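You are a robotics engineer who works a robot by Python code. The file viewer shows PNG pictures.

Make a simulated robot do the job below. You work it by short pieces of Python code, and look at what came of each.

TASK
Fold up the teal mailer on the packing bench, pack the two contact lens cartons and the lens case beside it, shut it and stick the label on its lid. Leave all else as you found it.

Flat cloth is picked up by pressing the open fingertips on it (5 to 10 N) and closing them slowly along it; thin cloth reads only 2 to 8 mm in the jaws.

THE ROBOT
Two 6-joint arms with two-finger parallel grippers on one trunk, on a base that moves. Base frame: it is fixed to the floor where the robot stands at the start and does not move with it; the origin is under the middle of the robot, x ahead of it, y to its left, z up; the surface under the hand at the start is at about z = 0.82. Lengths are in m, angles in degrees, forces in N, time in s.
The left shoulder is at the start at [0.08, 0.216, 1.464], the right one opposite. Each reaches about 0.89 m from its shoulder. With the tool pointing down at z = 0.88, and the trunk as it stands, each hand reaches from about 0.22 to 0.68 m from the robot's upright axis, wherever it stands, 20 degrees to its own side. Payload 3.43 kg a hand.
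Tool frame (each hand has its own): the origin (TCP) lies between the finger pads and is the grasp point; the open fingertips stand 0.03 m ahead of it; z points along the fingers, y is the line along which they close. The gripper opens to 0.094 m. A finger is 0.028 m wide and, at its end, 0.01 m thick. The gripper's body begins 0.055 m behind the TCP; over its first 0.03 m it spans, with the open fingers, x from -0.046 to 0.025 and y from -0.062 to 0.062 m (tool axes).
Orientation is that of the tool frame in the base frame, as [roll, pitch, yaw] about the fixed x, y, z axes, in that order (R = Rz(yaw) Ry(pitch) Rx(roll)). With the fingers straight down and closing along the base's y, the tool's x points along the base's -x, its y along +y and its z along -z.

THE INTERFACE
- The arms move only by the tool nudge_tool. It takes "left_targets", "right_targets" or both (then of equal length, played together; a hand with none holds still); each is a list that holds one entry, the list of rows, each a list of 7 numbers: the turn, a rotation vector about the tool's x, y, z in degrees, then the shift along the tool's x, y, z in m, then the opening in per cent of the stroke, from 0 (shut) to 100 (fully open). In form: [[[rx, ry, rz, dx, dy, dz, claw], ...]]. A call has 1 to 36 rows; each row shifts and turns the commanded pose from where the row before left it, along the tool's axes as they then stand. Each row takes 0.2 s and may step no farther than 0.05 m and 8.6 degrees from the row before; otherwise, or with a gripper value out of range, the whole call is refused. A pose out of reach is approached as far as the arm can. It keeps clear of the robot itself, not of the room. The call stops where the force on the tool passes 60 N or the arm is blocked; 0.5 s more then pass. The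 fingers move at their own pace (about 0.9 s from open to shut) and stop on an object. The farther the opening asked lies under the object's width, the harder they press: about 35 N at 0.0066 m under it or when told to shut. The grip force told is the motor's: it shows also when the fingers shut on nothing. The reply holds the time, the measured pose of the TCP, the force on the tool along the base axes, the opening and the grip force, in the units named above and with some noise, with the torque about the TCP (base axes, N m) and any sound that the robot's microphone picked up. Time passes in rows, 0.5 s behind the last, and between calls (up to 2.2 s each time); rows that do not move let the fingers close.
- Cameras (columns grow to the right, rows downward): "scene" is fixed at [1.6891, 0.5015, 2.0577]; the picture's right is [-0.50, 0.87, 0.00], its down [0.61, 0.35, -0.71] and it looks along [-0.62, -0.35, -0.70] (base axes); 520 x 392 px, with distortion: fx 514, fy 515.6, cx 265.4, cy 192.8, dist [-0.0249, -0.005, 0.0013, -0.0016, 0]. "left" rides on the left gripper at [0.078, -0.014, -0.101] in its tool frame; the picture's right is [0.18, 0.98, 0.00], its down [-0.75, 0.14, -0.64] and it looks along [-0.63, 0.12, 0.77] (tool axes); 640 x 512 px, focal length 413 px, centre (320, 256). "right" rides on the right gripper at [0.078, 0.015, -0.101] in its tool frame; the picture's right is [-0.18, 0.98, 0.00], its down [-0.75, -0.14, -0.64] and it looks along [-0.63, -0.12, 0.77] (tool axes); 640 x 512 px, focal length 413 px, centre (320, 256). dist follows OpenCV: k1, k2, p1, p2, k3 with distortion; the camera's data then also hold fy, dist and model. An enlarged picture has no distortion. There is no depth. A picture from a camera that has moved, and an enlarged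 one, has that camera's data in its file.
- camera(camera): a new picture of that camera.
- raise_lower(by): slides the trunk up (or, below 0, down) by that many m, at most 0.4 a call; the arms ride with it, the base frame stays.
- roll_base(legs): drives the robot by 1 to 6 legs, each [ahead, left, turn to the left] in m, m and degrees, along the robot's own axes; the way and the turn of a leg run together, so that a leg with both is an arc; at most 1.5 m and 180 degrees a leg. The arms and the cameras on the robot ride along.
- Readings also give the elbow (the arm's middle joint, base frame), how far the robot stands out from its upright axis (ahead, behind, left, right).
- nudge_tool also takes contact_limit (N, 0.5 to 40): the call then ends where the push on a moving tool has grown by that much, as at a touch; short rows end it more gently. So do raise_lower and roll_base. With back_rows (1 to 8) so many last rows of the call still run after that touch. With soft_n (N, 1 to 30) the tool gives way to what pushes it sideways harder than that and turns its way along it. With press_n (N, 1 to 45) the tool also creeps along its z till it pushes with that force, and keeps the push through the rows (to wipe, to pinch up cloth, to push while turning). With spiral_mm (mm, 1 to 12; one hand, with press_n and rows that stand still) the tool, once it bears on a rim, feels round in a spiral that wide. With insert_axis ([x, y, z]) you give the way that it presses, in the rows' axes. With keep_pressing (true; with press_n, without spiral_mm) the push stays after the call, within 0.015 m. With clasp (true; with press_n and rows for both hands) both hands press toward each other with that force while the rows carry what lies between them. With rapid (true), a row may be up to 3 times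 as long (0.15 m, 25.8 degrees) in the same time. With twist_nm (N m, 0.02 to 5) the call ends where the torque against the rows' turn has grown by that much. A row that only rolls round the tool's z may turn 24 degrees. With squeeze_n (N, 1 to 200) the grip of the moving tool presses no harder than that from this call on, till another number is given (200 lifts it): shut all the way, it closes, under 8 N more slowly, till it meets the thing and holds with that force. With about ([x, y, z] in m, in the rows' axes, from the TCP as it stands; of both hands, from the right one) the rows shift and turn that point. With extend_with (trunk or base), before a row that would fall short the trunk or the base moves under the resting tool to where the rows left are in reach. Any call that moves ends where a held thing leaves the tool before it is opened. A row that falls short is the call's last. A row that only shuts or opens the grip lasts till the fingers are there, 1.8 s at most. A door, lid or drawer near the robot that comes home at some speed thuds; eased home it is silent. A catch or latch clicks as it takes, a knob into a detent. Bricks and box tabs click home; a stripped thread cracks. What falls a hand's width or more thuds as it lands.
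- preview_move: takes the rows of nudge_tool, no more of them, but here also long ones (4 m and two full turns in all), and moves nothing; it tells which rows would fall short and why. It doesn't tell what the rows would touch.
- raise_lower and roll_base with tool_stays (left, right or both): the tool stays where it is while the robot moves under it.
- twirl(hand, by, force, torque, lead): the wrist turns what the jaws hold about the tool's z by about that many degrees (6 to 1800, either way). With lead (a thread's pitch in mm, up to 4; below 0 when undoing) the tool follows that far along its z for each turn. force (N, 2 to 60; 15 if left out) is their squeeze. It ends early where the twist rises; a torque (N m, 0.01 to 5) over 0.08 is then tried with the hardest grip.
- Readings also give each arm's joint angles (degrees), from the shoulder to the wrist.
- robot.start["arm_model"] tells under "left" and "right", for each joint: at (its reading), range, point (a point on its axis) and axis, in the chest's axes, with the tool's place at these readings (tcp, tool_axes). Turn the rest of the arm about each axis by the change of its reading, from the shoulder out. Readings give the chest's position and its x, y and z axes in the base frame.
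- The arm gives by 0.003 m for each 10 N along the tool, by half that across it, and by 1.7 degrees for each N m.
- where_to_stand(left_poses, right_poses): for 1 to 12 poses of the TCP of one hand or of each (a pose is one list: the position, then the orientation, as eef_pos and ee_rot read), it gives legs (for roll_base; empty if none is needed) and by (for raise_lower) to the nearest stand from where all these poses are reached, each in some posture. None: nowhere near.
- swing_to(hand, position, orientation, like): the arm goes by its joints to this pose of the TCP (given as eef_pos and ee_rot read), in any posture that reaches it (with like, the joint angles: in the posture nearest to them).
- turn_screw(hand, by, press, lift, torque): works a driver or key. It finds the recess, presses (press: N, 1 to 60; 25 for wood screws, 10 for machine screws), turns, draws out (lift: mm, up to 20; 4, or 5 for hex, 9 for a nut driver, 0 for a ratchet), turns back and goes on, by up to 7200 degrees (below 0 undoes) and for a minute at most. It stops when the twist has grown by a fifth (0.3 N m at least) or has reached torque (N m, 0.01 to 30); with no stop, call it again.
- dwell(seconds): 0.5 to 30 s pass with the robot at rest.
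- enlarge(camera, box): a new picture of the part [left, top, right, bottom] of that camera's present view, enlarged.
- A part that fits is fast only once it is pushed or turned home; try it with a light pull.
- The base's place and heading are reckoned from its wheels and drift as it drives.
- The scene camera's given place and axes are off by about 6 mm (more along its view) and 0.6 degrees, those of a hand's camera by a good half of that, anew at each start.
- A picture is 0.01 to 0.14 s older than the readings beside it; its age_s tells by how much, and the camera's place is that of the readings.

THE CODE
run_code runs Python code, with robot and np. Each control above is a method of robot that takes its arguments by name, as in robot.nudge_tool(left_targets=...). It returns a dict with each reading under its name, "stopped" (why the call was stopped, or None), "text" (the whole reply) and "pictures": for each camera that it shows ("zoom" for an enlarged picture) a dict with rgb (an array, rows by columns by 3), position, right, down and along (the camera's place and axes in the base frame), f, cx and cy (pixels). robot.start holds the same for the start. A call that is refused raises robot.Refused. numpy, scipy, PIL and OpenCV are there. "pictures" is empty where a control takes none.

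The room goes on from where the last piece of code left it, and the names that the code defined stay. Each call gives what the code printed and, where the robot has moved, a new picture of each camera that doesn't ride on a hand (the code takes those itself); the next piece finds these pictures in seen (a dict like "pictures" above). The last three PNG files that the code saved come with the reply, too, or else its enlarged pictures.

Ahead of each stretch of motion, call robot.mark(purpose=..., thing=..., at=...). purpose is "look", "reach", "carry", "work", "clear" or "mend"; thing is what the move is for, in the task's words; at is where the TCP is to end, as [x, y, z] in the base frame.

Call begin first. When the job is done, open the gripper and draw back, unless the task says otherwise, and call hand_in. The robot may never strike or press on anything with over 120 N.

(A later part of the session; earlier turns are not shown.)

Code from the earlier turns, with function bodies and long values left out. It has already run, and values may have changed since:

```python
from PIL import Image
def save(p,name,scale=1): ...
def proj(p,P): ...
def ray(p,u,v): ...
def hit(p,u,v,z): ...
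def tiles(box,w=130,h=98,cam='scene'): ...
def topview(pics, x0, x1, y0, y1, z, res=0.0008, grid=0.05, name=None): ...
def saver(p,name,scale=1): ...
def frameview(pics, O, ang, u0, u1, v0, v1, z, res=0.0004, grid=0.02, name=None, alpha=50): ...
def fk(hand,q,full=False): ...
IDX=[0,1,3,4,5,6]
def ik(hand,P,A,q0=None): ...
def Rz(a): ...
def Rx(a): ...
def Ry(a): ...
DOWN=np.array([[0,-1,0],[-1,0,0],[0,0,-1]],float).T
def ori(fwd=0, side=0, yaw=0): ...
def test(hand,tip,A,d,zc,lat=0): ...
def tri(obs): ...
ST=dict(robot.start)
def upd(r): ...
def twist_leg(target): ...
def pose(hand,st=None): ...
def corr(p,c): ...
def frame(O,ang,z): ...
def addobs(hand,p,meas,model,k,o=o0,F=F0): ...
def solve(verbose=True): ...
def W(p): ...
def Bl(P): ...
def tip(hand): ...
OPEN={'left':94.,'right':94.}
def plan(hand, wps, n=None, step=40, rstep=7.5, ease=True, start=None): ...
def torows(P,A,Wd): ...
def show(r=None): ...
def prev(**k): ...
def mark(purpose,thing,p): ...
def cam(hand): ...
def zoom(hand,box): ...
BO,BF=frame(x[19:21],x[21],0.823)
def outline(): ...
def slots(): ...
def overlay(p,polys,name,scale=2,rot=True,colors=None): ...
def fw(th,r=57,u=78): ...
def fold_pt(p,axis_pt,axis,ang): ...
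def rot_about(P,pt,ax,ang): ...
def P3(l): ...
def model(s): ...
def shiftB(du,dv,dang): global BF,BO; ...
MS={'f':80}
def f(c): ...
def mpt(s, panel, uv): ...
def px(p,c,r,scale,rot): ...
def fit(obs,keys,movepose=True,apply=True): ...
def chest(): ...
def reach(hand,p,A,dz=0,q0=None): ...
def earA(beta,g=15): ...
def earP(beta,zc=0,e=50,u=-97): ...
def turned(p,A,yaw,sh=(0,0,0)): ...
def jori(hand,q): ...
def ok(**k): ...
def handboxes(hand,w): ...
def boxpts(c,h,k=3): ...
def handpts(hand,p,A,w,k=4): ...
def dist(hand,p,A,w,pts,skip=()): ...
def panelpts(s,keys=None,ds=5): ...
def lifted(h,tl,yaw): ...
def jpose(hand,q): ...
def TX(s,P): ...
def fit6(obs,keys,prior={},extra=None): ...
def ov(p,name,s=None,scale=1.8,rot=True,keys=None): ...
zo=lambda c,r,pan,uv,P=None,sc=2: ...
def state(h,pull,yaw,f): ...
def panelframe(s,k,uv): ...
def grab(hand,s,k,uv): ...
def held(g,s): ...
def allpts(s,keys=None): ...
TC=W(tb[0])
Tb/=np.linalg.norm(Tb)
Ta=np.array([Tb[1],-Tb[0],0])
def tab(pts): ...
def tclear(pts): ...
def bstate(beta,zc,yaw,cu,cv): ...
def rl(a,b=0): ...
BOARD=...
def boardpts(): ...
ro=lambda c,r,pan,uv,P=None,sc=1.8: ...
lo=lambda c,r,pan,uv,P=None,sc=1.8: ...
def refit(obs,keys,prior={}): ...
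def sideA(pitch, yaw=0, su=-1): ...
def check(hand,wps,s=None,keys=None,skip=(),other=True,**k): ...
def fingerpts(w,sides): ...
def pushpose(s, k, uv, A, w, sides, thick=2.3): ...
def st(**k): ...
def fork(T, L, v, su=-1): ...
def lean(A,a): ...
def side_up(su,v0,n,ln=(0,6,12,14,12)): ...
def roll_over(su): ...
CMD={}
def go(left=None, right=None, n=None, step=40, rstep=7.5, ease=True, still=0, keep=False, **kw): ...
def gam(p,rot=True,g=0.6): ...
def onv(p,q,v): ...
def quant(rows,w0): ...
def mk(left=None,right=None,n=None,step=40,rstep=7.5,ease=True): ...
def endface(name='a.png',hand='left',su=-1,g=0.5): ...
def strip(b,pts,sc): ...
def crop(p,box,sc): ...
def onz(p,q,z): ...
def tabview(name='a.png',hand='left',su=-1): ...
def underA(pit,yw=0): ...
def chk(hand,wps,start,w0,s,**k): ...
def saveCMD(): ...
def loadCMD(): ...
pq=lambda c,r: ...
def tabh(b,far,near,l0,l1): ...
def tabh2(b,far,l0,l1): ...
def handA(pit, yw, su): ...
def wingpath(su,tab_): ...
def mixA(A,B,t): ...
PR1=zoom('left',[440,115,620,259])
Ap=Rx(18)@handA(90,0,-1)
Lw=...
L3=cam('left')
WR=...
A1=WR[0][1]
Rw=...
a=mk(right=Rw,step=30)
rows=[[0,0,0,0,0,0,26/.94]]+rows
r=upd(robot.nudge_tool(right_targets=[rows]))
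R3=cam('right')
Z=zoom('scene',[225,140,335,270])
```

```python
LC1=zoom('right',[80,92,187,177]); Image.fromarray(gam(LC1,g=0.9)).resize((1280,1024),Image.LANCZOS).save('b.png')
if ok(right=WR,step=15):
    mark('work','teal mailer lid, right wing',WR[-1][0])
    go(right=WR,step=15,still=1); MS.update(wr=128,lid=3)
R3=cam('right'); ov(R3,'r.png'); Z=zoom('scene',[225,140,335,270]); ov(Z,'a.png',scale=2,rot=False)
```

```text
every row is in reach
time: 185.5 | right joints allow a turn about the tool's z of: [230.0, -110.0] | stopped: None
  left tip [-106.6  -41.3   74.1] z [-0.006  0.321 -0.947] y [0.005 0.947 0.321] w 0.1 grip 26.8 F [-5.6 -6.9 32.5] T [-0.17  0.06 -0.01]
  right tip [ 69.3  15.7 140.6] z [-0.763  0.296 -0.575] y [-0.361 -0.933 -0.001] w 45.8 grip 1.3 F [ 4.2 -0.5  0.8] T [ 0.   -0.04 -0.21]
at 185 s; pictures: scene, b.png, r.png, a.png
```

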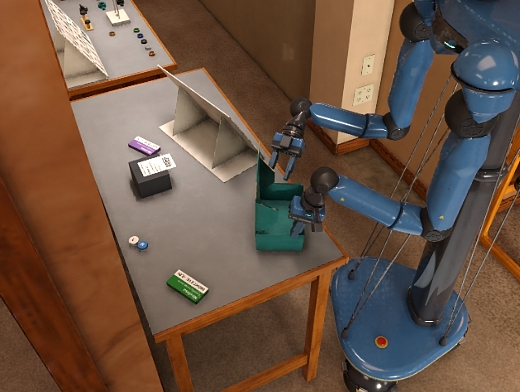

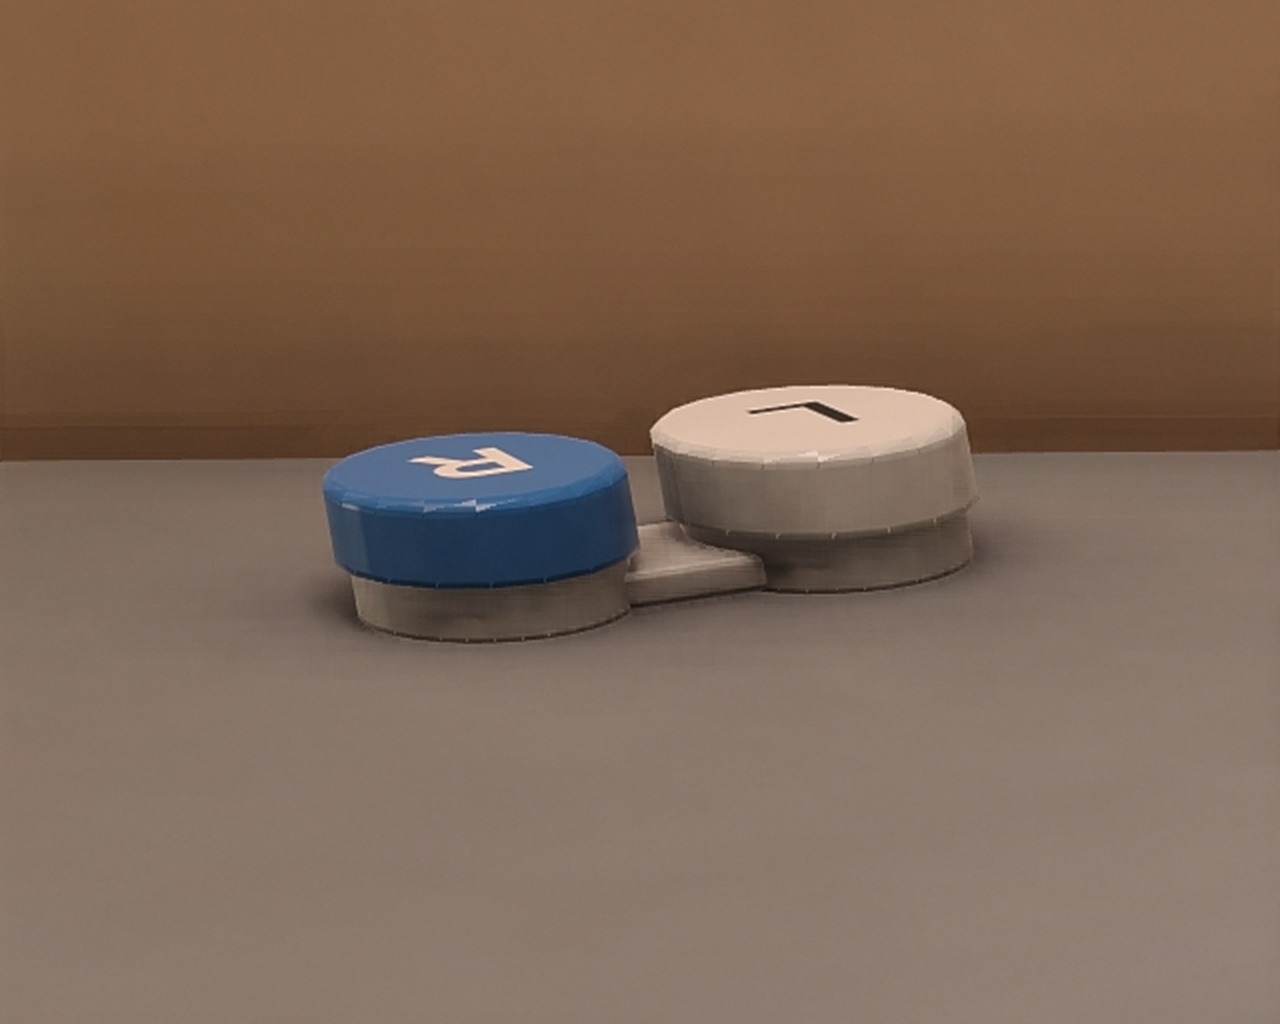

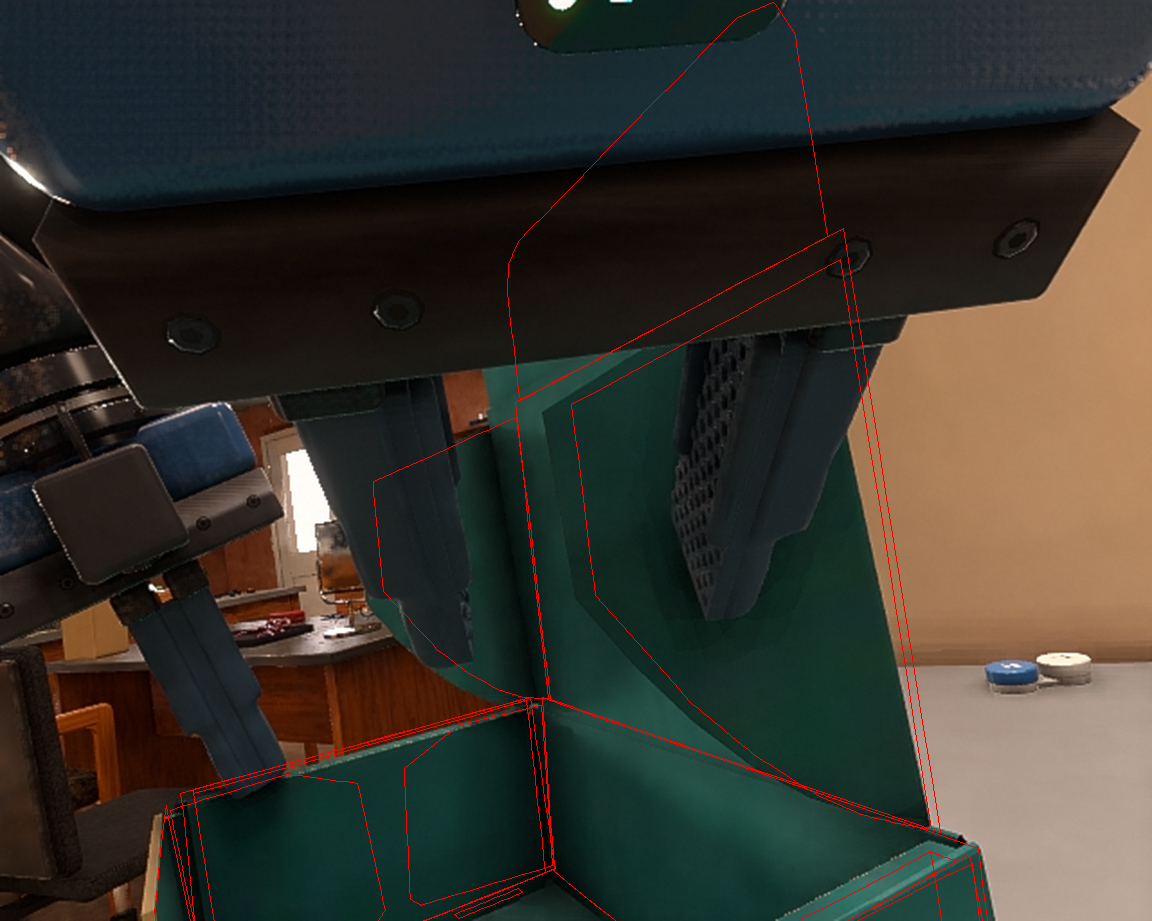

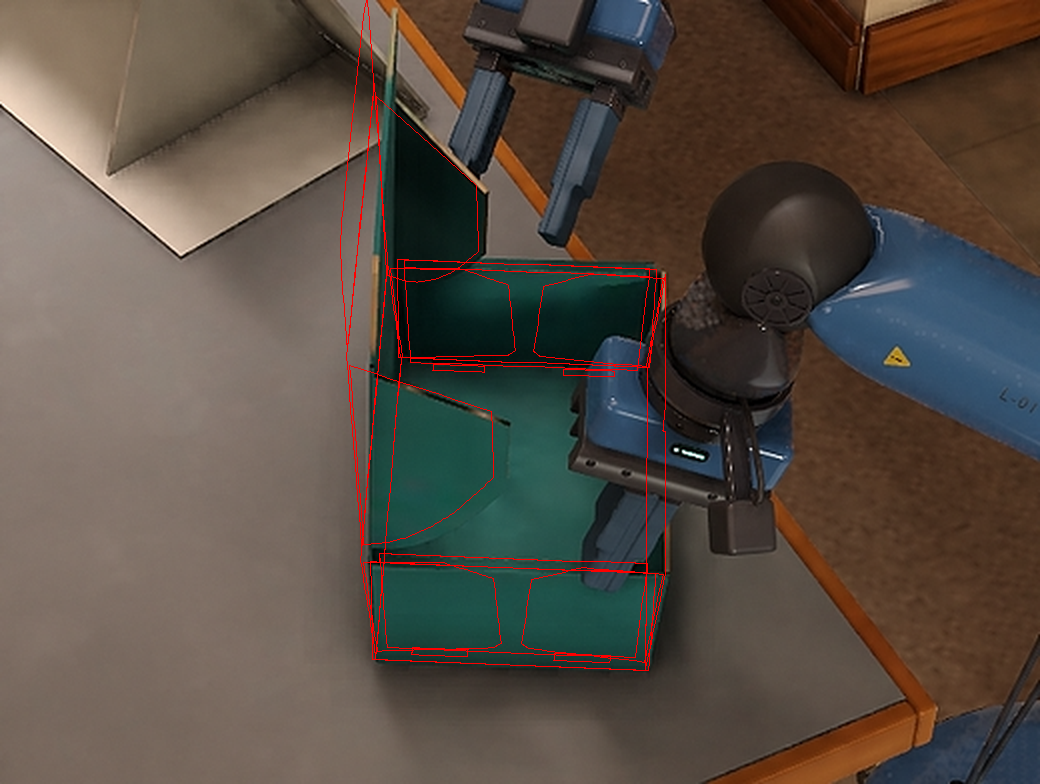

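```python
ZG=zoom('scene',[150,258,226,315]); Image.fromarray(gam(ZG,rot=False,g=0.8)).resize((1040,784),Image.LANCZOS).save('a.png')
ZC=zoom('scene',[100,213,176,270]); Image.fromarray(gam(ZC,rot=False,g=0.8)).resize((1040,784),Image.LANCZOS).save('b.png')
ZP=zoom('scene',[105,128,200,200]); Image.fromarray(gam(ZP,rot=False,g=0.8)).resize((1040,784),Image.LANCZOS).save('c.png')
```

```text
at 185 s; pictures: a.png, b.png, c.png
```

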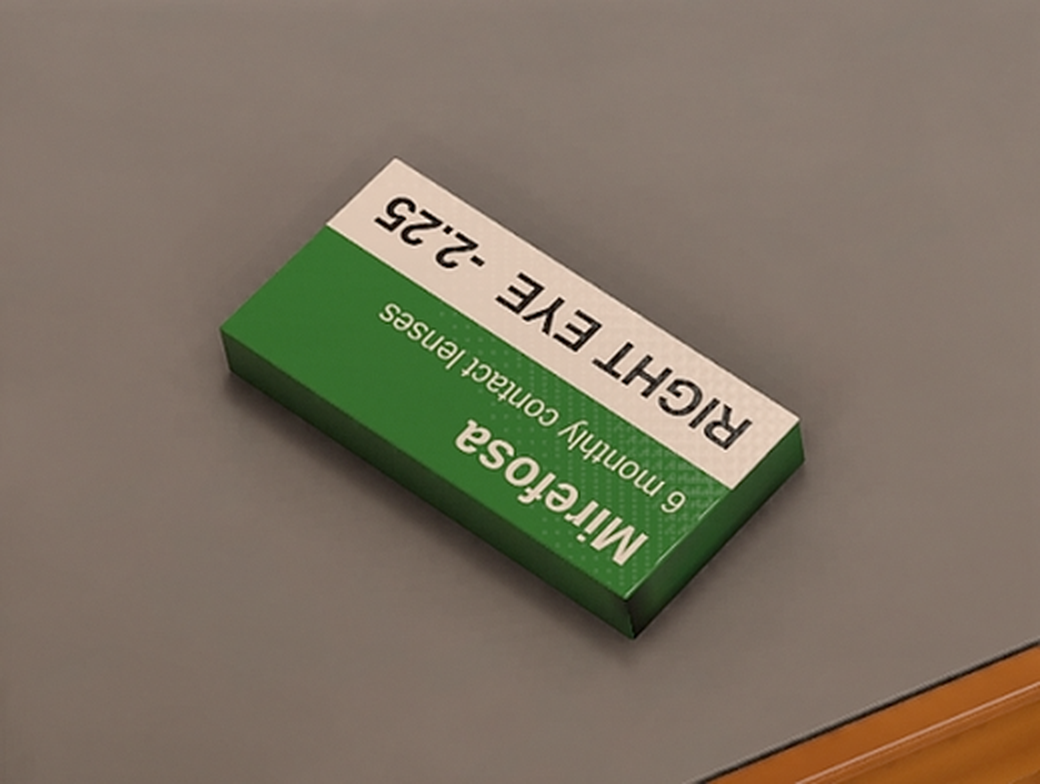

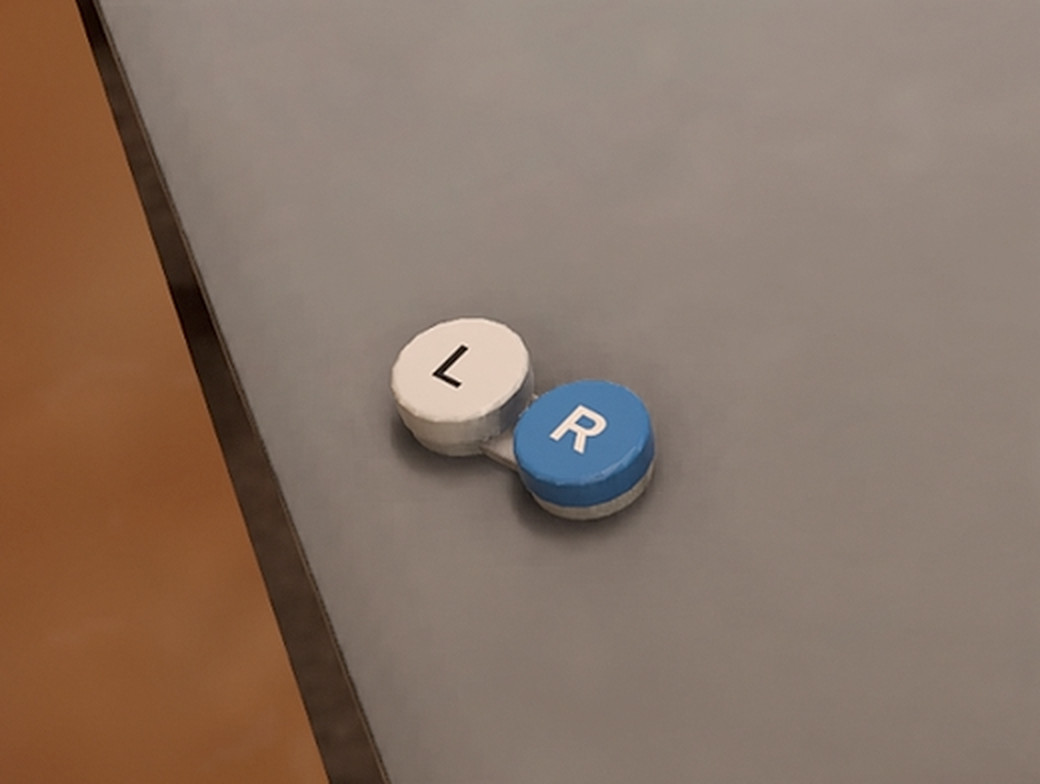

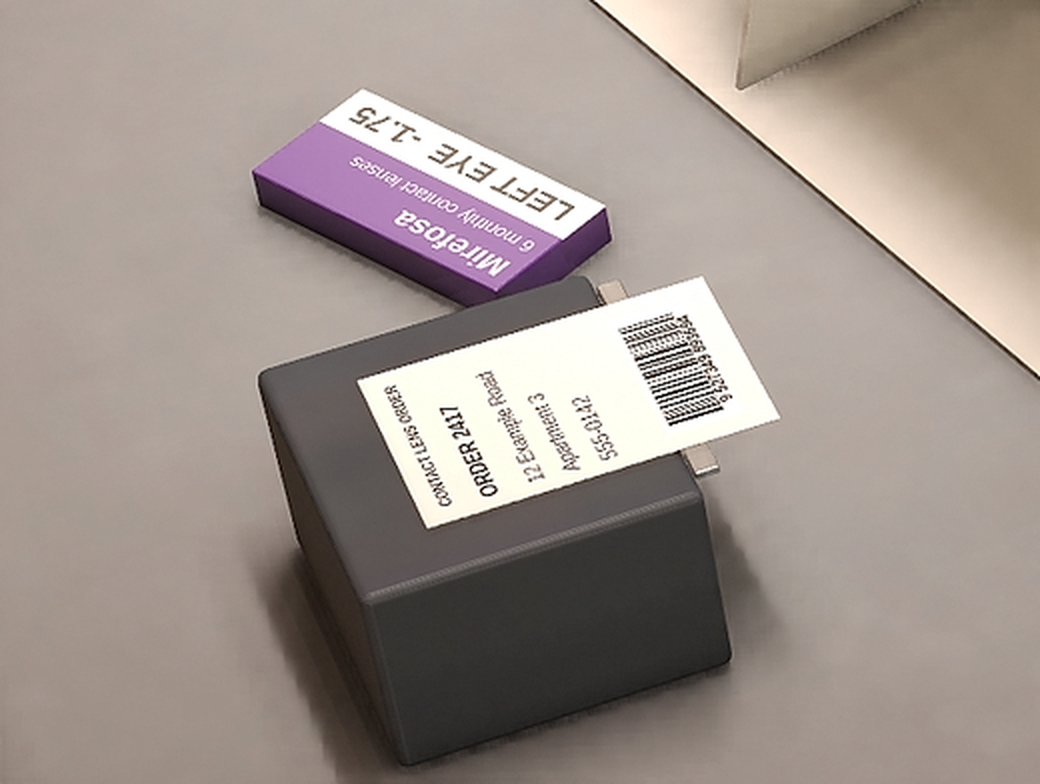

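```python
ZT=0.8205
def H(p,c,r,z,sc=2,rot=0): return hit(p,*px(p,c,r,sc,rot),z)
def height(p,top,bot):
    B=H(p,*bot,ZT); zs=np.linspace(0,0.12,481); d=[np.linalg.norm((H(p,*top,ZT+z)-B)[:2]) for z in zs]; return zs[np.argmin(d)],min(d)
print('green h',height(ZG,(219,329),(229,372)),height(ZG,(626,599),(633,639)),height(ZG,(799,419),(805,460)))
print('purple h',height(ZP,(252,173),(259,205)),height(ZP,(606,207),(611,241)))
def rect(P):
    P=np.array(P); c=P.mean(0); e1=(P[1]-P[0]+P[2]-P[3])/2; e2=(P[3]-P[0]+P[2]-P[1])/2
    return dict(c=c,L=np.linalg.norm(e1),Wd=np.linalg.norm(e2),ang=np.degrees(np.arctan2(e1[1],e1[0])),ang2=np.degrees(np.arctan2(e2[1],e2[0])),P=P)
GR=rect([H(ZG,*q,ZT+.015) for q in[(219,329),(626,599),(799,419),(395,157)]])
PU=rect([H(ZP,*q,ZT+.015) for q in[(252,173),(496,292),(606,207),(362,88)]])
for R_ in(GR,PU): print({k:np.round(v,4) for k,v in R_.items() if k!='P'},np.round(tab(Bl(R_['c']))),np.round(Bl(R_['c'])))
T2=lambda a,b:tri([(a[0],*px(a[0],a[1],a[2],2,a[3])),(b[0],*px(b[0],b[1],b[2],2,b[3]))])
cL=T2((ZC,461,369,0),(LC1,809,419,1)); cR=T2((ZC,583,431,0),(LC1,474,467,1)); print('case',cL,cR,np.linalg.norm(cL-cR),np.round(tab(Bl((cL+cR)/2))))
print('cap dia',np.linalg.norm(H(ZC,391,385,cL[2])-H(ZC,531,360,cL[2])))
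LB=[T2((ZP,*a,0),(PR1,*b,1)) for a,b in[((427,529),(423,432)),((780,420),(1086,515)),((703,276),(1141,473)),((357,379),(564,399))]]
LBR=rect(LB); print(np.round(LB,4),{k:np.round(v,4) for k,v in LBR.items() if k!='P'},np.round(tab(Bl(np.array(LB)))))
PB=[T2((ZP,*a,0),(PR1,*b,1)) for a,b in[((368,600),(210,437)),((702,497),(868,512)),((258,378),(465,382)),((730,657),(797,928)),((405,766),(124,862)),((719,468),(935,514))]]
print(np.round(PB,4),np.round(tab(Bl(np.array(PB)))))
print('purple corner',T2((ZP,606,207,0),(PR1,1156,664,1)),PU['P'][2],T2((ZP,362,88,0),(PR1,990,580,1)),PU['P'][3]); print(TC,Ta,Tb)
```

```text
green h (np.float64(0.0155), np.float64(1.7212098317165563e-05)) (np.float64(0.014750000000000001), np.float64(6.26414096779409e-05)) (np.float64(0.015), np.float64(0.00011037165053125735))
purple h (np.float64(0.01425), np.float64(0.0002666876596862575)) (np.float64(0.015), np.float64(0.00047260012150601027))
{'c': array([ 1.0575, -0.1158,  0.8355]), 'L': np.float64(0.1145), 'Wd': np.float64(0.0547), 'ang': np.float64(83.4479), 'ang2': np.float64(173.8955)} [[108. 476.  15.]] [-259.  258.   13.]
{'c': array([ 0.6227, -0.6263,  0.8355]), 'L': np.float64(0.1148), 'Wd': np.float64(0.055), 'ang': np.float64(85.322), 'ang2': np.float64(176.1792)} [[776. 410.  15.]] [357. 521.  13.]
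case [ 0.99925617 -0.36235045  0.83208383] [ 1.0000692  -0.32612217  0.83228355] 0.03623795651773359 [[329. 559.  12.]]
cap dia 0.03154973137832559
[[ 0.8056 -0.4662  0.8957]
 [ 0.7107 -0.4026  0.8949]
 [ 0.6672 -0.4661  0.8949]
 [ 0.762  -0.53    0.8955]] {'c': array([ 0.7363, -0.4662,  0.8952]), 'L': np.float64(0.1143), 'Wd': np.float64(0.0771), 'ang': np.float64(146.1154), 'ang2': np.float64(-124.3922)} [[540. 469.  75.]
 [542. 355.  74.]
 [619. 355.  74.]
 [617. 470.  75.]]
[[ 0.8384 -0.463   0.8937]
 [ 0.7509 -0.4029  0.894 ]
 [ 0.7734 -0.5598  0.8935]
 [ 0.7484 -0.4063  0.8204]
 [ 0.8387 -0.464   0.8218]
 [ 0.7371 -0.4068  0.8935]] [[518. 494.  73.]
 [519. 388.  73.]
 [635. 496.  73.]
 [523. 388.  -0.]
 [519. 495.   1.]
 [530. 379.  73.]]
purple corner [ 0.6003834  -0.56828824  0.83384121] [ 0.6003598  -0.56683784  0.8355    ] [ 0.59152365 -0.68324054  0.8342035 ] [ 0.59026238 -0.68219419  0.8355    ]
[0.72790694 0.24465686 0.8205    ] [-0.57000118 -0.82164387  0.        ] [ 0.82164387 -0.57000118  0.        ]
at 185 s; pictures: none, as the robot has not moved
```

```python
sp=robot.start['pictures']; print(sp.keys())
im=Image.new('RGB',(1280,512)); im.paste(Image.fromarray(gam(sp['left'],g=0.7)),(0,0)); im.paste(Image.fromarray(gam(sp['right'],g=0.7)),(640,0)); im.save('a.png')
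ZB=zoom('scene',[270,220,500,392]); Image.fromarray(gam(ZB,rot=False,g=0.7)).resize((1040,784),Image.LANCZOS).save('b.png')
am=robot.start['arm_model']['right']; print({k:(np.round(v,3) if k in('tcp',) else '') for k,v in am.items()} if isinstance(am,dict) else am)
print(am)
```

```text
dict_keys(['scene', 'right', 'left'])
{'at': '', 'range': '', 'point': '', 'axis': '', 'slides': '', 'tcp': array([ 0.469, -0.249, -0.464]), 'tool_axes': ''}
{'at': [4.93, 7.79, 0.0, 106.19, 0.0, -113.98, -4.93], 'range': [[-107.0, 107.0], [-66.0, 124.0], [0.0, 0.0], [2.0, 147.0], [-164.0, 164.0], [-115.0, 115.0], [-172.0, 172.0]], 'point': [[0.0797, -0.2156, 0.1021], [0.0797, -0.2156, 0.0002], [0.0944, -0.2169, -0.1075], [0.1653, -0.223, -0.3538], [0.2728, -0.2323, -0.3463], [0.4693, -0.2492, -0.2585], [0.4693, -0.2492, -0.3285]], 'axis': [[0.0002, 0.0, -1.0], [-0.086, -0.9963, 0.0], [0.0, 0.0, 0.0], [-0.086, -0.9963, 0.0], [0.9102, -0.0786, 0.4066], [-0.086, -0.9963, 0.0], [0.0001, -0.0001, -1.0]], 'slides': [False, False, False, False, False, False, False], 'tcp': [0.4694, -0.2492, -0.4635], 'tool_axes': [[-1.0, 0.0001, -0.0001], [0.0001, 1.0, -0.0001], [0.0001, -0.0001, -1.0]]}
at 185 s; pictures: a.png, b.png
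```

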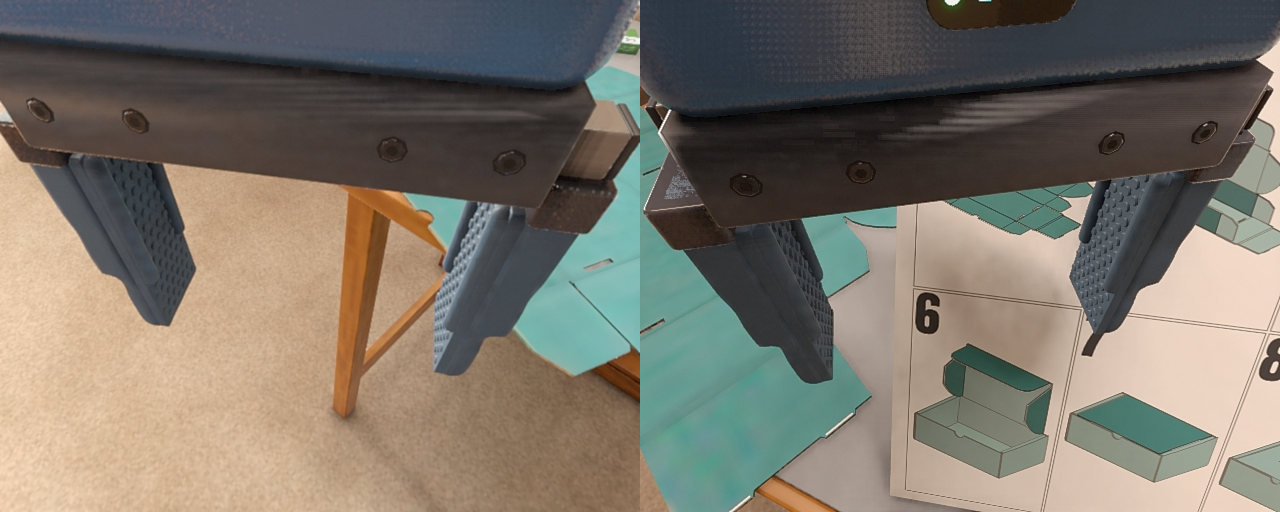

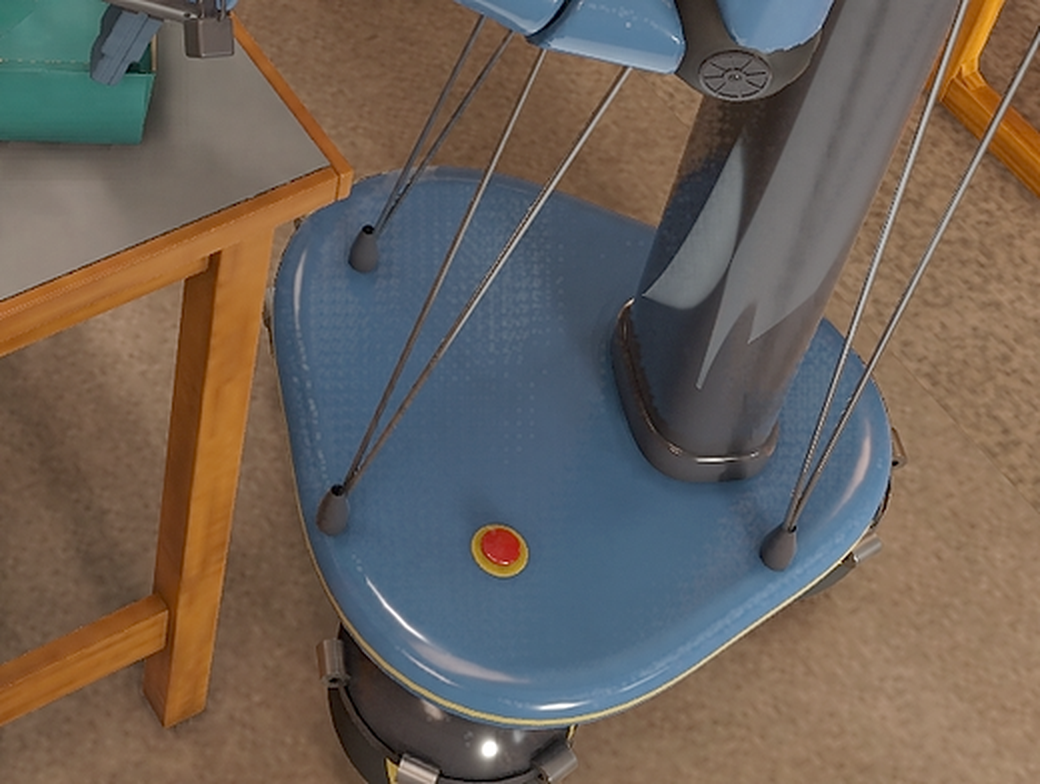

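```python
from scipy.spatial import cKDTree
def BB(a,b,z=0): return Bl(TC+np.array(Ta)*a/1000+np.array(Tb)*b/1000+[0,0,z/1000])
def vang(): return np.degrees(np.arctan2(BF[1,1],BF[0,1]))
BANG=np.degrees(np.arctan2(Tb[1],Tb[0]))
def gA(psi,ln,side=0): return Rz(psi-vang())@Ry(-side)@Rx(ln)@DOWN     # psi: world heading the fingers lean toward
def stance(a,b,head,zc):
    P=TC+np.array(Ta)*a/1000+np.array(Tb)*b/1000; return np.array([P[0],P[1],zc]),Rz(BANG-head)
def boxcloud(lo,hi,d=8):
    g=[np.linspace(l,h,max(2,int((h-l)/d)+1)) for l,h in zip(lo,hi)]; X=np.stack(np.meshgrid(*g,indexing='ij'),-1).reshape(-1,3)
    X=X[np.any(np.isclose(X,lo)|np.isclose(X,hi),1)]; return np.array([BB(*x) for x in X])
print('back edge',[np.round(tab(Bl(H(ZC,*q,ZT)))) for q in[(101,0),(388,783),(78,0),(329,783)]])
def obstacles():
    return dict(board=np.vstack([boardpts(),boxcloud((525,20,0),(940,215,3),20)]),box=allpts(MS),printer=np.vstack([boxcloud((518,378,0),(636,496,74)),boxcloud((540,354,73),(619,380,75))]),wall=boxcloud((-100,620,0),(1100,621,600),25))
def armpts(hand,p,A,cC=None,q0=None):
    c,C=cC or chest(); P=W(np.array(p,float)-30*A[:,2]); q,e=ik(hand,C.T@(P-c),C.T@BF@A,q0); pts=fk(hand,q,True)[2]
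    return q,e,[Bl(c+C@pts[i]) for i in(1,3,5)]
def armcheck(hand,P,As,Ws,cC=None,O=None,q0=None,skip=(),verbose=True):
    O=O or obstacles(); T={k:cKDTree(v) for k,v in O.items()}; res={}; q=np.array(ST[hand+'_joint angles'],float) if q0 is None else q0; Q=[]; E=[]
    for i,(p,A,w) in enumerate(zip(P,As,Ws)):
        q,e,(s_,e_,w_)=armpts(hand,p,A,cC,q); Q.append(q[IDX]); E.append(e)
        for k in O:
            d=min(T[k].query(np.linspace(s_,e_,25))[0].min()-52,T[k].query(np.linspace(e_,w_,25))[0].min()-44)
            if d<res.get('arm-'+k,(1e9,))[0]: res['arm-'+k]=(round(d),i)
            if k not in skip:
                d=dist(hand,p,A,w,O[k])
                if d[0]<res.get('hand-'+k,(1e9,))[0]: res['hand-'+k]=(d[0],i,d[1])
    Q=np.array(Q)
    if verbose: print(hand,'err %.0f@%d'%(max(E),int(np.argmax(E))),'q',np.round(Q.min(0)).astype(int),np.round(Q.max(0)).astype(int),'end',np.round(Q[-1]).astype(int),{k:v for k,v in res.items() if v[0]<90})
    return q
def pathcheck(hand,wps,start=None,w0=None,cC=None,q0=None,O=None,skip=(),**k):
    o=OPEN[hand]
    if w0 is not None: OPEN[hand]=w0
    rows,P,A=plan(hand,wps,start=start or CMD.get(hand),**k); ws=[OPEN[hand]]+[r[6]*.94 for r in rows]; OPEN[hand]=o
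    print(len(rows),'rows',end=' '); return armcheck(hand,P,A,ws,cC,O,q0,skip)
MS.update(wr=83,lid=5); O=obstacles()
gp=Bl(GR['c']); gp[2]=4; pp=Bl(PU['c']); pp[2]=4; cp=Bl(cR); cp[2]=3
c0,C0=chest(); print(np.round(tab(Bl(c0))),BANG,vang())
for dz in(-.08,-.11,-.14):
    for ln in(18,24): armcheck('left',[gp],[gA(83.6-180,ln)],[70],(c0+[0,0,dz],C0),O)
for zc in(1.42,1.45,1.48):
    S=stance(323,-237,-30,zc); print(zc)
    armcheck('right',[cp],[gA(-66,24)],[50],S,O); armcheck('right',[pp],[gA(85.7-180,14)],[70],S,O)
```

```text
back edge [array([[507., 615.,   0.]]), array([[246., 614.,   0.]]), array([[509., 620.,   0.]]), array([[252., 626.,   0.]])]
[[  38. -323.  574.]] -34.75030829913448 -63.54304830362344
left err 1@0 q [  7  61  12  15 -62 -51] [  7  61  12  15 -62 -51] end [  7  61  12  15 -62 -51] {}
left err 0@0 q [  8  51  31  19 -67 -52] [  8  51  31  19 -67 -52] end [  8  51  31  19 -67 -52] {}
left err 0@0 q [  7  55  31  13 -74 -48] [  7  55  31  13 -74 -48] end [  7  55  31  13 -74 -48] {}
left err 0@0 q [  8  49  41  18 -74 -50] [  8  49  41  18 -74 -50] end [  8  49  41  18 -74 -50] {}
left err 0@0 q [  7  53  40  13 -81 -46] [  7  53  40  13 -81 -46] end [  7  53  40  13 -81 -46] {}
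left err 0@0 q [  8  49  47  18 -80 -48] [  8  49  47  18 -80 -48] end [  8  49  47  18 -80 -48] {}
1.42
right err 0@0 q [  9  46  22 -23 -55  64] [  9  46  22 -23 -55  64] end [  9  46  22 -23 -55  64] {'arm-box': (66, 0), 'hand-wall': (44, 0, 'finger')}
right err 0@0 q [ 60  27  59  -7 -74  31] [ 60  27  59  -7 -74  31] end [ 60  27  59  -7 -74  31] {'arm-board': (-36, 0), 'hand-board': (77, 0, 'wrist'), 'hand-printer': (26, 0, 'cam')}
1.45
right err 12@0 q [  9  48  12 -25 -46  67] [  9  48  12 -25 -46  67] end [  9  48  12 -25 -46  67] {'hand-wall': (44, 0, 'finger')}
right err 0@0 q [ 60  28  51  -7 -67  31] [ 60  28  51  -7 -67  31] end [ 60  28  51  -7 -67  31] {'arm-board': (-17, 0), 'hand-board': (77, 0, 'wrist'), 'hand-printer': (26, 0, 'cam')}
1.48
right err 28@0 q [  9  46  12 -26 -42  68] [  9  46  12 -26 -42  68] end [  9  46  12 -26 -42  68] {'hand-wall': (44, 0, 'finger')}
right err 0@0 q [ 60  32  40  -8 -59  33] [ 60  32  40  -8 -59  33] end [ 60  32  40  -8 -59  33] {'arm-board': (5, 0), 'hand-board': (77, 0, 'wrist'), 'hand-printer': (26, 0, 'cam')}
at 185 s; pictures: none, as the robot has not moved
```

```python
for st_ in[(323,-237,-30),(310,-255,-30),(300,-250,-25),(330,-260,-25),(290,-240,-30)]:
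    print(st_)
    for ln in(4,14):
        armcheck('right',[pp],[gA(85.7-180,ln)],[70],stance(*st_,1.503),O)
    for zc in(1.40,1.36): armcheck('right',[cp],[gA(-66,24)],[50],stance(*st_,zc),O)
```

```text
(323, -237, -30)
right err 15@0 q [ 62  45  12  -2 -51  29] [ 62  45  12  -2 -51  29] end [ 62  45  12  -2 -51  29] {'arm-board': (46, 0), 'hand-board': (89, 0, 'wrist'), 'hand-printer': (52, 0, 'cam')}
right err 0@0 q [ 60  37  26  -9 -50  34] [ 60  37  26  -9 -50  34] end [ 60  37  26  -9 -50  34] {'arm-board': (27, 0), 'hand-board': (77, 0, 'wrist'), 'hand-printer': (26, 0, 'cam')}
right err 0@0 q [  9  41  35 -21 -63  60] [  9  41  35 -21 -63  60] end [  9  41  35 -21 -63  60] {'arm-board': (80, 0), 'arm-box': (31, 0), 'hand-wall': (44, 0, 'finger')}
right err 0@0 q [  9  38  49 -20 -72  56] [  9  38  49 -20 -72  56] end [  9  38  49 -20 -72  56] {'arm-board': (56, 0), 'arm-box': (6, 0), 'hand-wall': (44, 0, 'finger')}
(310, -255, -30)
right err 29@0 q [ 62  45  12  -2 -50  28] [ 62  45  12  -2 -50  28] end [ 62  45  12  -2 -50  28] {'arm-board': (41, 0), 'hand-board': (89, 0, 'wrist'), 'hand-printer': (52, 0, 'cam')}
right err 10@0 q [ 61  44  12 -10 -43  35] [ 61  44  12 -10 -43  35] end [ 61  44  12 -10 -43  35] {'arm-board': (36, 0), 'hand-board': (77, 0, 'wrist'), 'hand-printer': (26, 0, 'cam')}
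right err 0@0 q [ 11  47  23 -22 -57  61] [ 11  47  23 -22 -57  61] end [ 11  47  23 -22 -57  61] {'arm-box': (50, 0), 'hand-wall': (44, 0, 'finger')}
right err 0@0 q [ 11  41  42 -20 -69  55] [ 11  41  42 -20 -69  55] end [ 11  41  42 -20 -69  55] {'arm-board': (70, 0), 'arm-box': (0, 0), 'hand-wall': (44, 0, 'finger')}
(300, -250, -25)
right err 32@0 q [ 57  45  12  -2 -49  29] [ 57  45  12  -2 -49  29] end [ 57  45  12  -2 -49  29] {'arm-board': (38, 0), 'hand-board': (89, 0, 'wrist'), 'hand-printer': (52, 0, 'cam')}
right err 14@0 q [ 55  44  12 -10 -43  36] [ 55  44  12 -10 -43  36] end [ 55  44  12 -10 -43  36] {'arm-board': (33, 0), 'hand-board': (77, 0, 'wrist'), 'hand-printer': (26, 0, 'cam')}
right err 4@0 q [  5  53  12 -24 -51  63] [  5  53  12 -24 -51  63] end [  5  53  12 -24 -51  63] {'arm-box': (76, 0), 'hand-wall': (44, 0, 'finger')}
right err 0@0 q [  5  44  36 -20 -67  57] [  5  44  36 -20 -67  57] end [  5  44  36 -20 -67  57] {'arm-board': (75, 0), 'arm-box': (8, 0), 'hand-wall': (44, 0, 'finger')}
(330, -260, -25)
right err 28@0 q [ 53  45  12  -2 -50  32] [ 53  45  12  -2 -50  32] end [ 53  45  12  -2 -50  32] {'arm-board': (37, 0), 'hand-board': (89, 0, 'wrist'), 'hand-printer': (52, 0, 'cam')}
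right err 10@0 q [ 51  44  12 -11 -43  40] [ 51  44  12 -11 -43  40] end [ 51  44  12 -11 -43  40] {'arm-board': (32, 0), 'hand-board': (77, 0, 'wrist'), 'hand-printer': (26, 0, 'cam')}
right err 18@0 q [  3  53  12 -24 -50  65] [  3  53  12 -24 -50  65] end [  3  53  12 -24 -50  65] {'arm-box': (81, 0), 'hand-wall': (44, 0, 'finger')}
right err 2@0 q [  3  56  12 -23 -56  64] [  3  56  12 -23 -56  64] end [  3  56  12 -23 -56  64] {'arm-box': (64, 0), 'hand-wall': (44, 0, 'finger')}
(290, -240, -30)
right err 28@0 q [ 65  45  12  -2 -50  26] [ 65  45  12  -2 -50  26] end [ 65  45  12  -2 -50  26] {'arm-board': (44, 0), 'hand-board': (89, 0, 'wrist'), 'hand-printer': (52, 0, 'cam')}
right err 9@0 q [ 63  44  12  -9 -43  32] [ 63  44  12  -9 -43  32] end [ 63  44  12  -9 -43  32] {'arm-board': (39, 0), 'hand-board': (77, 0, 'wrist'), 'hand-printer': (26, 0, 'cam')}
right err 0@0 q [ 12  38  41 -20 -64  56] [ 12  38  41 -20 -64  56] end [ 12  38  41 -20 -64  56] {'arm-board': (87, 0), 'arm-box': (9, 0), 'hand-wall': (44, 0, 'finger')}
right err 0@0 q [ 12  36  53 -19 -73  52] [ 12  36  53 -19 -73  52] end [ 12  36  53 -19 -73  52] {'arm-board': (72, 0), 'arm-box': (-14, 0), 'hand-wall': (44, 0, 'finger')}
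at 185 s; pictures: none, as the robot has not moved
```

```python
S=stance(323,-237,-30,1.503)
for ln in(4,14):
    q,e,P_=armpts('right',pp,gA(85.7-180,ln),S); print(np.round(q),round(e),np.round(tab(np.array(P_))))
print(np.round(tab(np.array([Bl(b_) for b_ in BOARD]))))
ZD=zoom('scene',[145,55,285,190]); 
im=overlay(ZD,[np.array([Bl(b_) for b_ in list(BOARD)+[BOARD[0]]])],'a.png',2,False)
```

```text
[ 62.  45.   0.  12.  -2. -51.  29.] 15 [[470. -60. 683.]
 [620. 178. 451.]
 [752. 386. 248.]]
[ 60.  37.   0.  26.  -9. -50.  34.] 0 [[470. -60. 683.]
 [594. 153. 414.]
 [727. 381. 235.]]
[[528.  33.  -1.]
 [487. 178. 264.]
 [887. 290. 264.]
 [929. 145.  -1.]]
at 185 s; pictures: a.png
```

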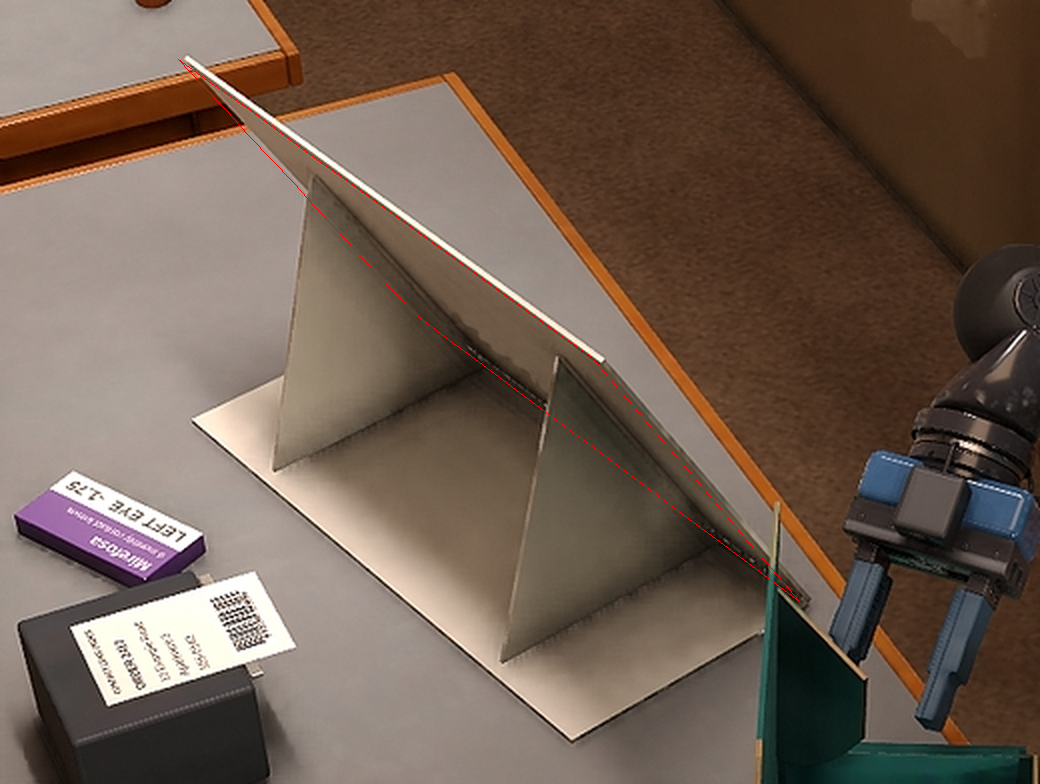

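```python
Ag=gA(83.6-180,18); p,A=tip('right')
Ar=mixA(handA(35,21,1),ori(30,0,-10),.6)
Rw=[((66,19,140),handA(35,21,1),46),((100,12,142),handA(35,20,1),46),((150,-22,160),mixA(handA(35,21,1),Ar,.4),50),((200,-70,215),Ar,56)]
pre=gp+[0,0,110+52]-22*np.array([Ag[0,2],Ag[1,2],0])/np.linalg.norm(Ag[:2,2])
Lw=[((-105.5,-43,86),Ap,0),((-135,-30,125),mixA(Ap,Ag,.25),10),((-215,90,165),mixA(Ap,Ag,.7),50),(pre,Ag,72)]
O=obstacles()
pathcheck('right',Rw,step=30,O=O); pathcheck('left',Lw,step=32,O=O); ok(left=Lw,right=Rw,step=32); print(np.round(gp),np.round(pre))
```

```text
9 rows right err 17@9 q [  2 -21 113  25 -93 -63] [ 13  -4 147  51 -82 -17] end [ 11 -20 147  25 -93 -17] {'hand-box': (-8, 1, 'finger')}
14 rows left err 0@7 q [ -16   -6   52   -3 -111  -81] [  8  49 123  13 -89 -46] end [  8  49  52  13 -89 -46] {'hand-box': (-5, 0, 'finger')}
right hand would fall short: row 13, 14 (row 13: joint 3 at its end (1 is at the shoulder); short by 0.009 m and 2.0 degrees; the last pose is in reach with the trunk moved by 0.05 m; with extend_with the robot looks for a place from which the rows are in reach)
[-259.  258.    4.] [-271.  239.  166.]
at 185 s; pictures: scene
```

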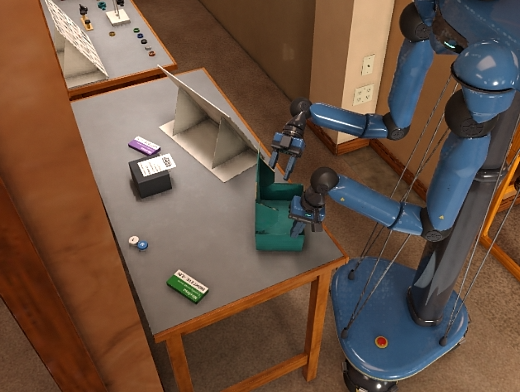

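```python
def go2(left=None,right=None,delay={},keep=(),step=32,rstep=7.5,run=True,**kw):
    # each hand at its own pace; delay: rows to wait
    rows={}; ends={}
    for h,w in(('left',left),('right',right)):
        if not w: continue
        s_=step[h] if isinstance(step,dict) else step
        r_,P,A=plan(h,w,None,s_,rstep,True,CMD.get(h)); r_=quant(r_,OPEN[h]); ends[h]=(P[-1],A[-1])
        rows[h]=[[0,0,0,0,0,0,OPEN[h]/.94] for _ in range(delay.get(h,0))]+r_
    n=max(map(len,rows.values()))
    for h in rows: rows[h]+=[[0,0,0,0,0,0,rows[h][-1][6]] for _ in range(n-len(rows[h]))]
    a={h+'_targets':[v] for h,v in rows.items()}
    t=robot.preview_move(**a)['text']; print(n,'rows:',t)
    if 'short' in t or not run: return None
    r=upd(robot.nudge_tool(**a,**kw))
    for h in rows:
        OPEN[h]=rows[h][-1][6]*.94; CMD.pop(h,None)
        if h in keep and not r['stopped']: CMD[h]=ends[h]
    show(r); return r
Ar=ori(35,-12,0)
Rw=[((66,20,140),handA(35,21,1),46),((102,12,142),handA(35,20,1),46),((150,-10,165),mixA(handA(35,21,1),Ar,.35),54),((195,0,225),Ar,70)]
pathcheck('right',Rw[2:],start=(np.array(Rw[1][0],float),Rw[1][1]),step=30,O=O)
mark('reach','green contact lens carton',pre)
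go2(left=Lw,right=Rw,delay={'left':3},step={'left':34,'right':24})
L3=cam('left'); overlay(L3,[np.array([Bl(q) for q in list(GR['P'])+[GR['P'][0]]])],'l.png',1.8,True); Z=zoom('scene',[225,140,335,270]); ov(Z,'a.png',scale=2,rot=False)
```

```text
11 rows right err 0@4 q [  -2  -15  114    5 -100  -64] [ 11  -5 143  51 -83  15] end [  -2   -7  143    5 -100   15] {'hand-box': (2, 0, 'finger')}
16 rows: every row is in reach
time: 189.8 | left joints allow a turn about the tool's z of: [120.0, -210.0] | right joints allow a turn about the tool's z of: [150.0, -180.0] | stopped: None
  left tip [-269.   242.8  165. ] z [ 0.164  0.264 -0.95 ] y [-0.838  0.545  0.007] w 71.7 grip 0.1 F [ 0.2 -0.4 -0.3] T [-0.01  0.    0.05]
  right tip [193.4   0.9 222.8] z [-0.175  0.568 -0.804] y [-0.978 -0.005  0.209] w 70.0 grip 0.1 F [ 0.2 -1.  -1.4] T [-0.01 -0.03  0.02]
at 190 s; pictures: scene, l.png, a.png
```

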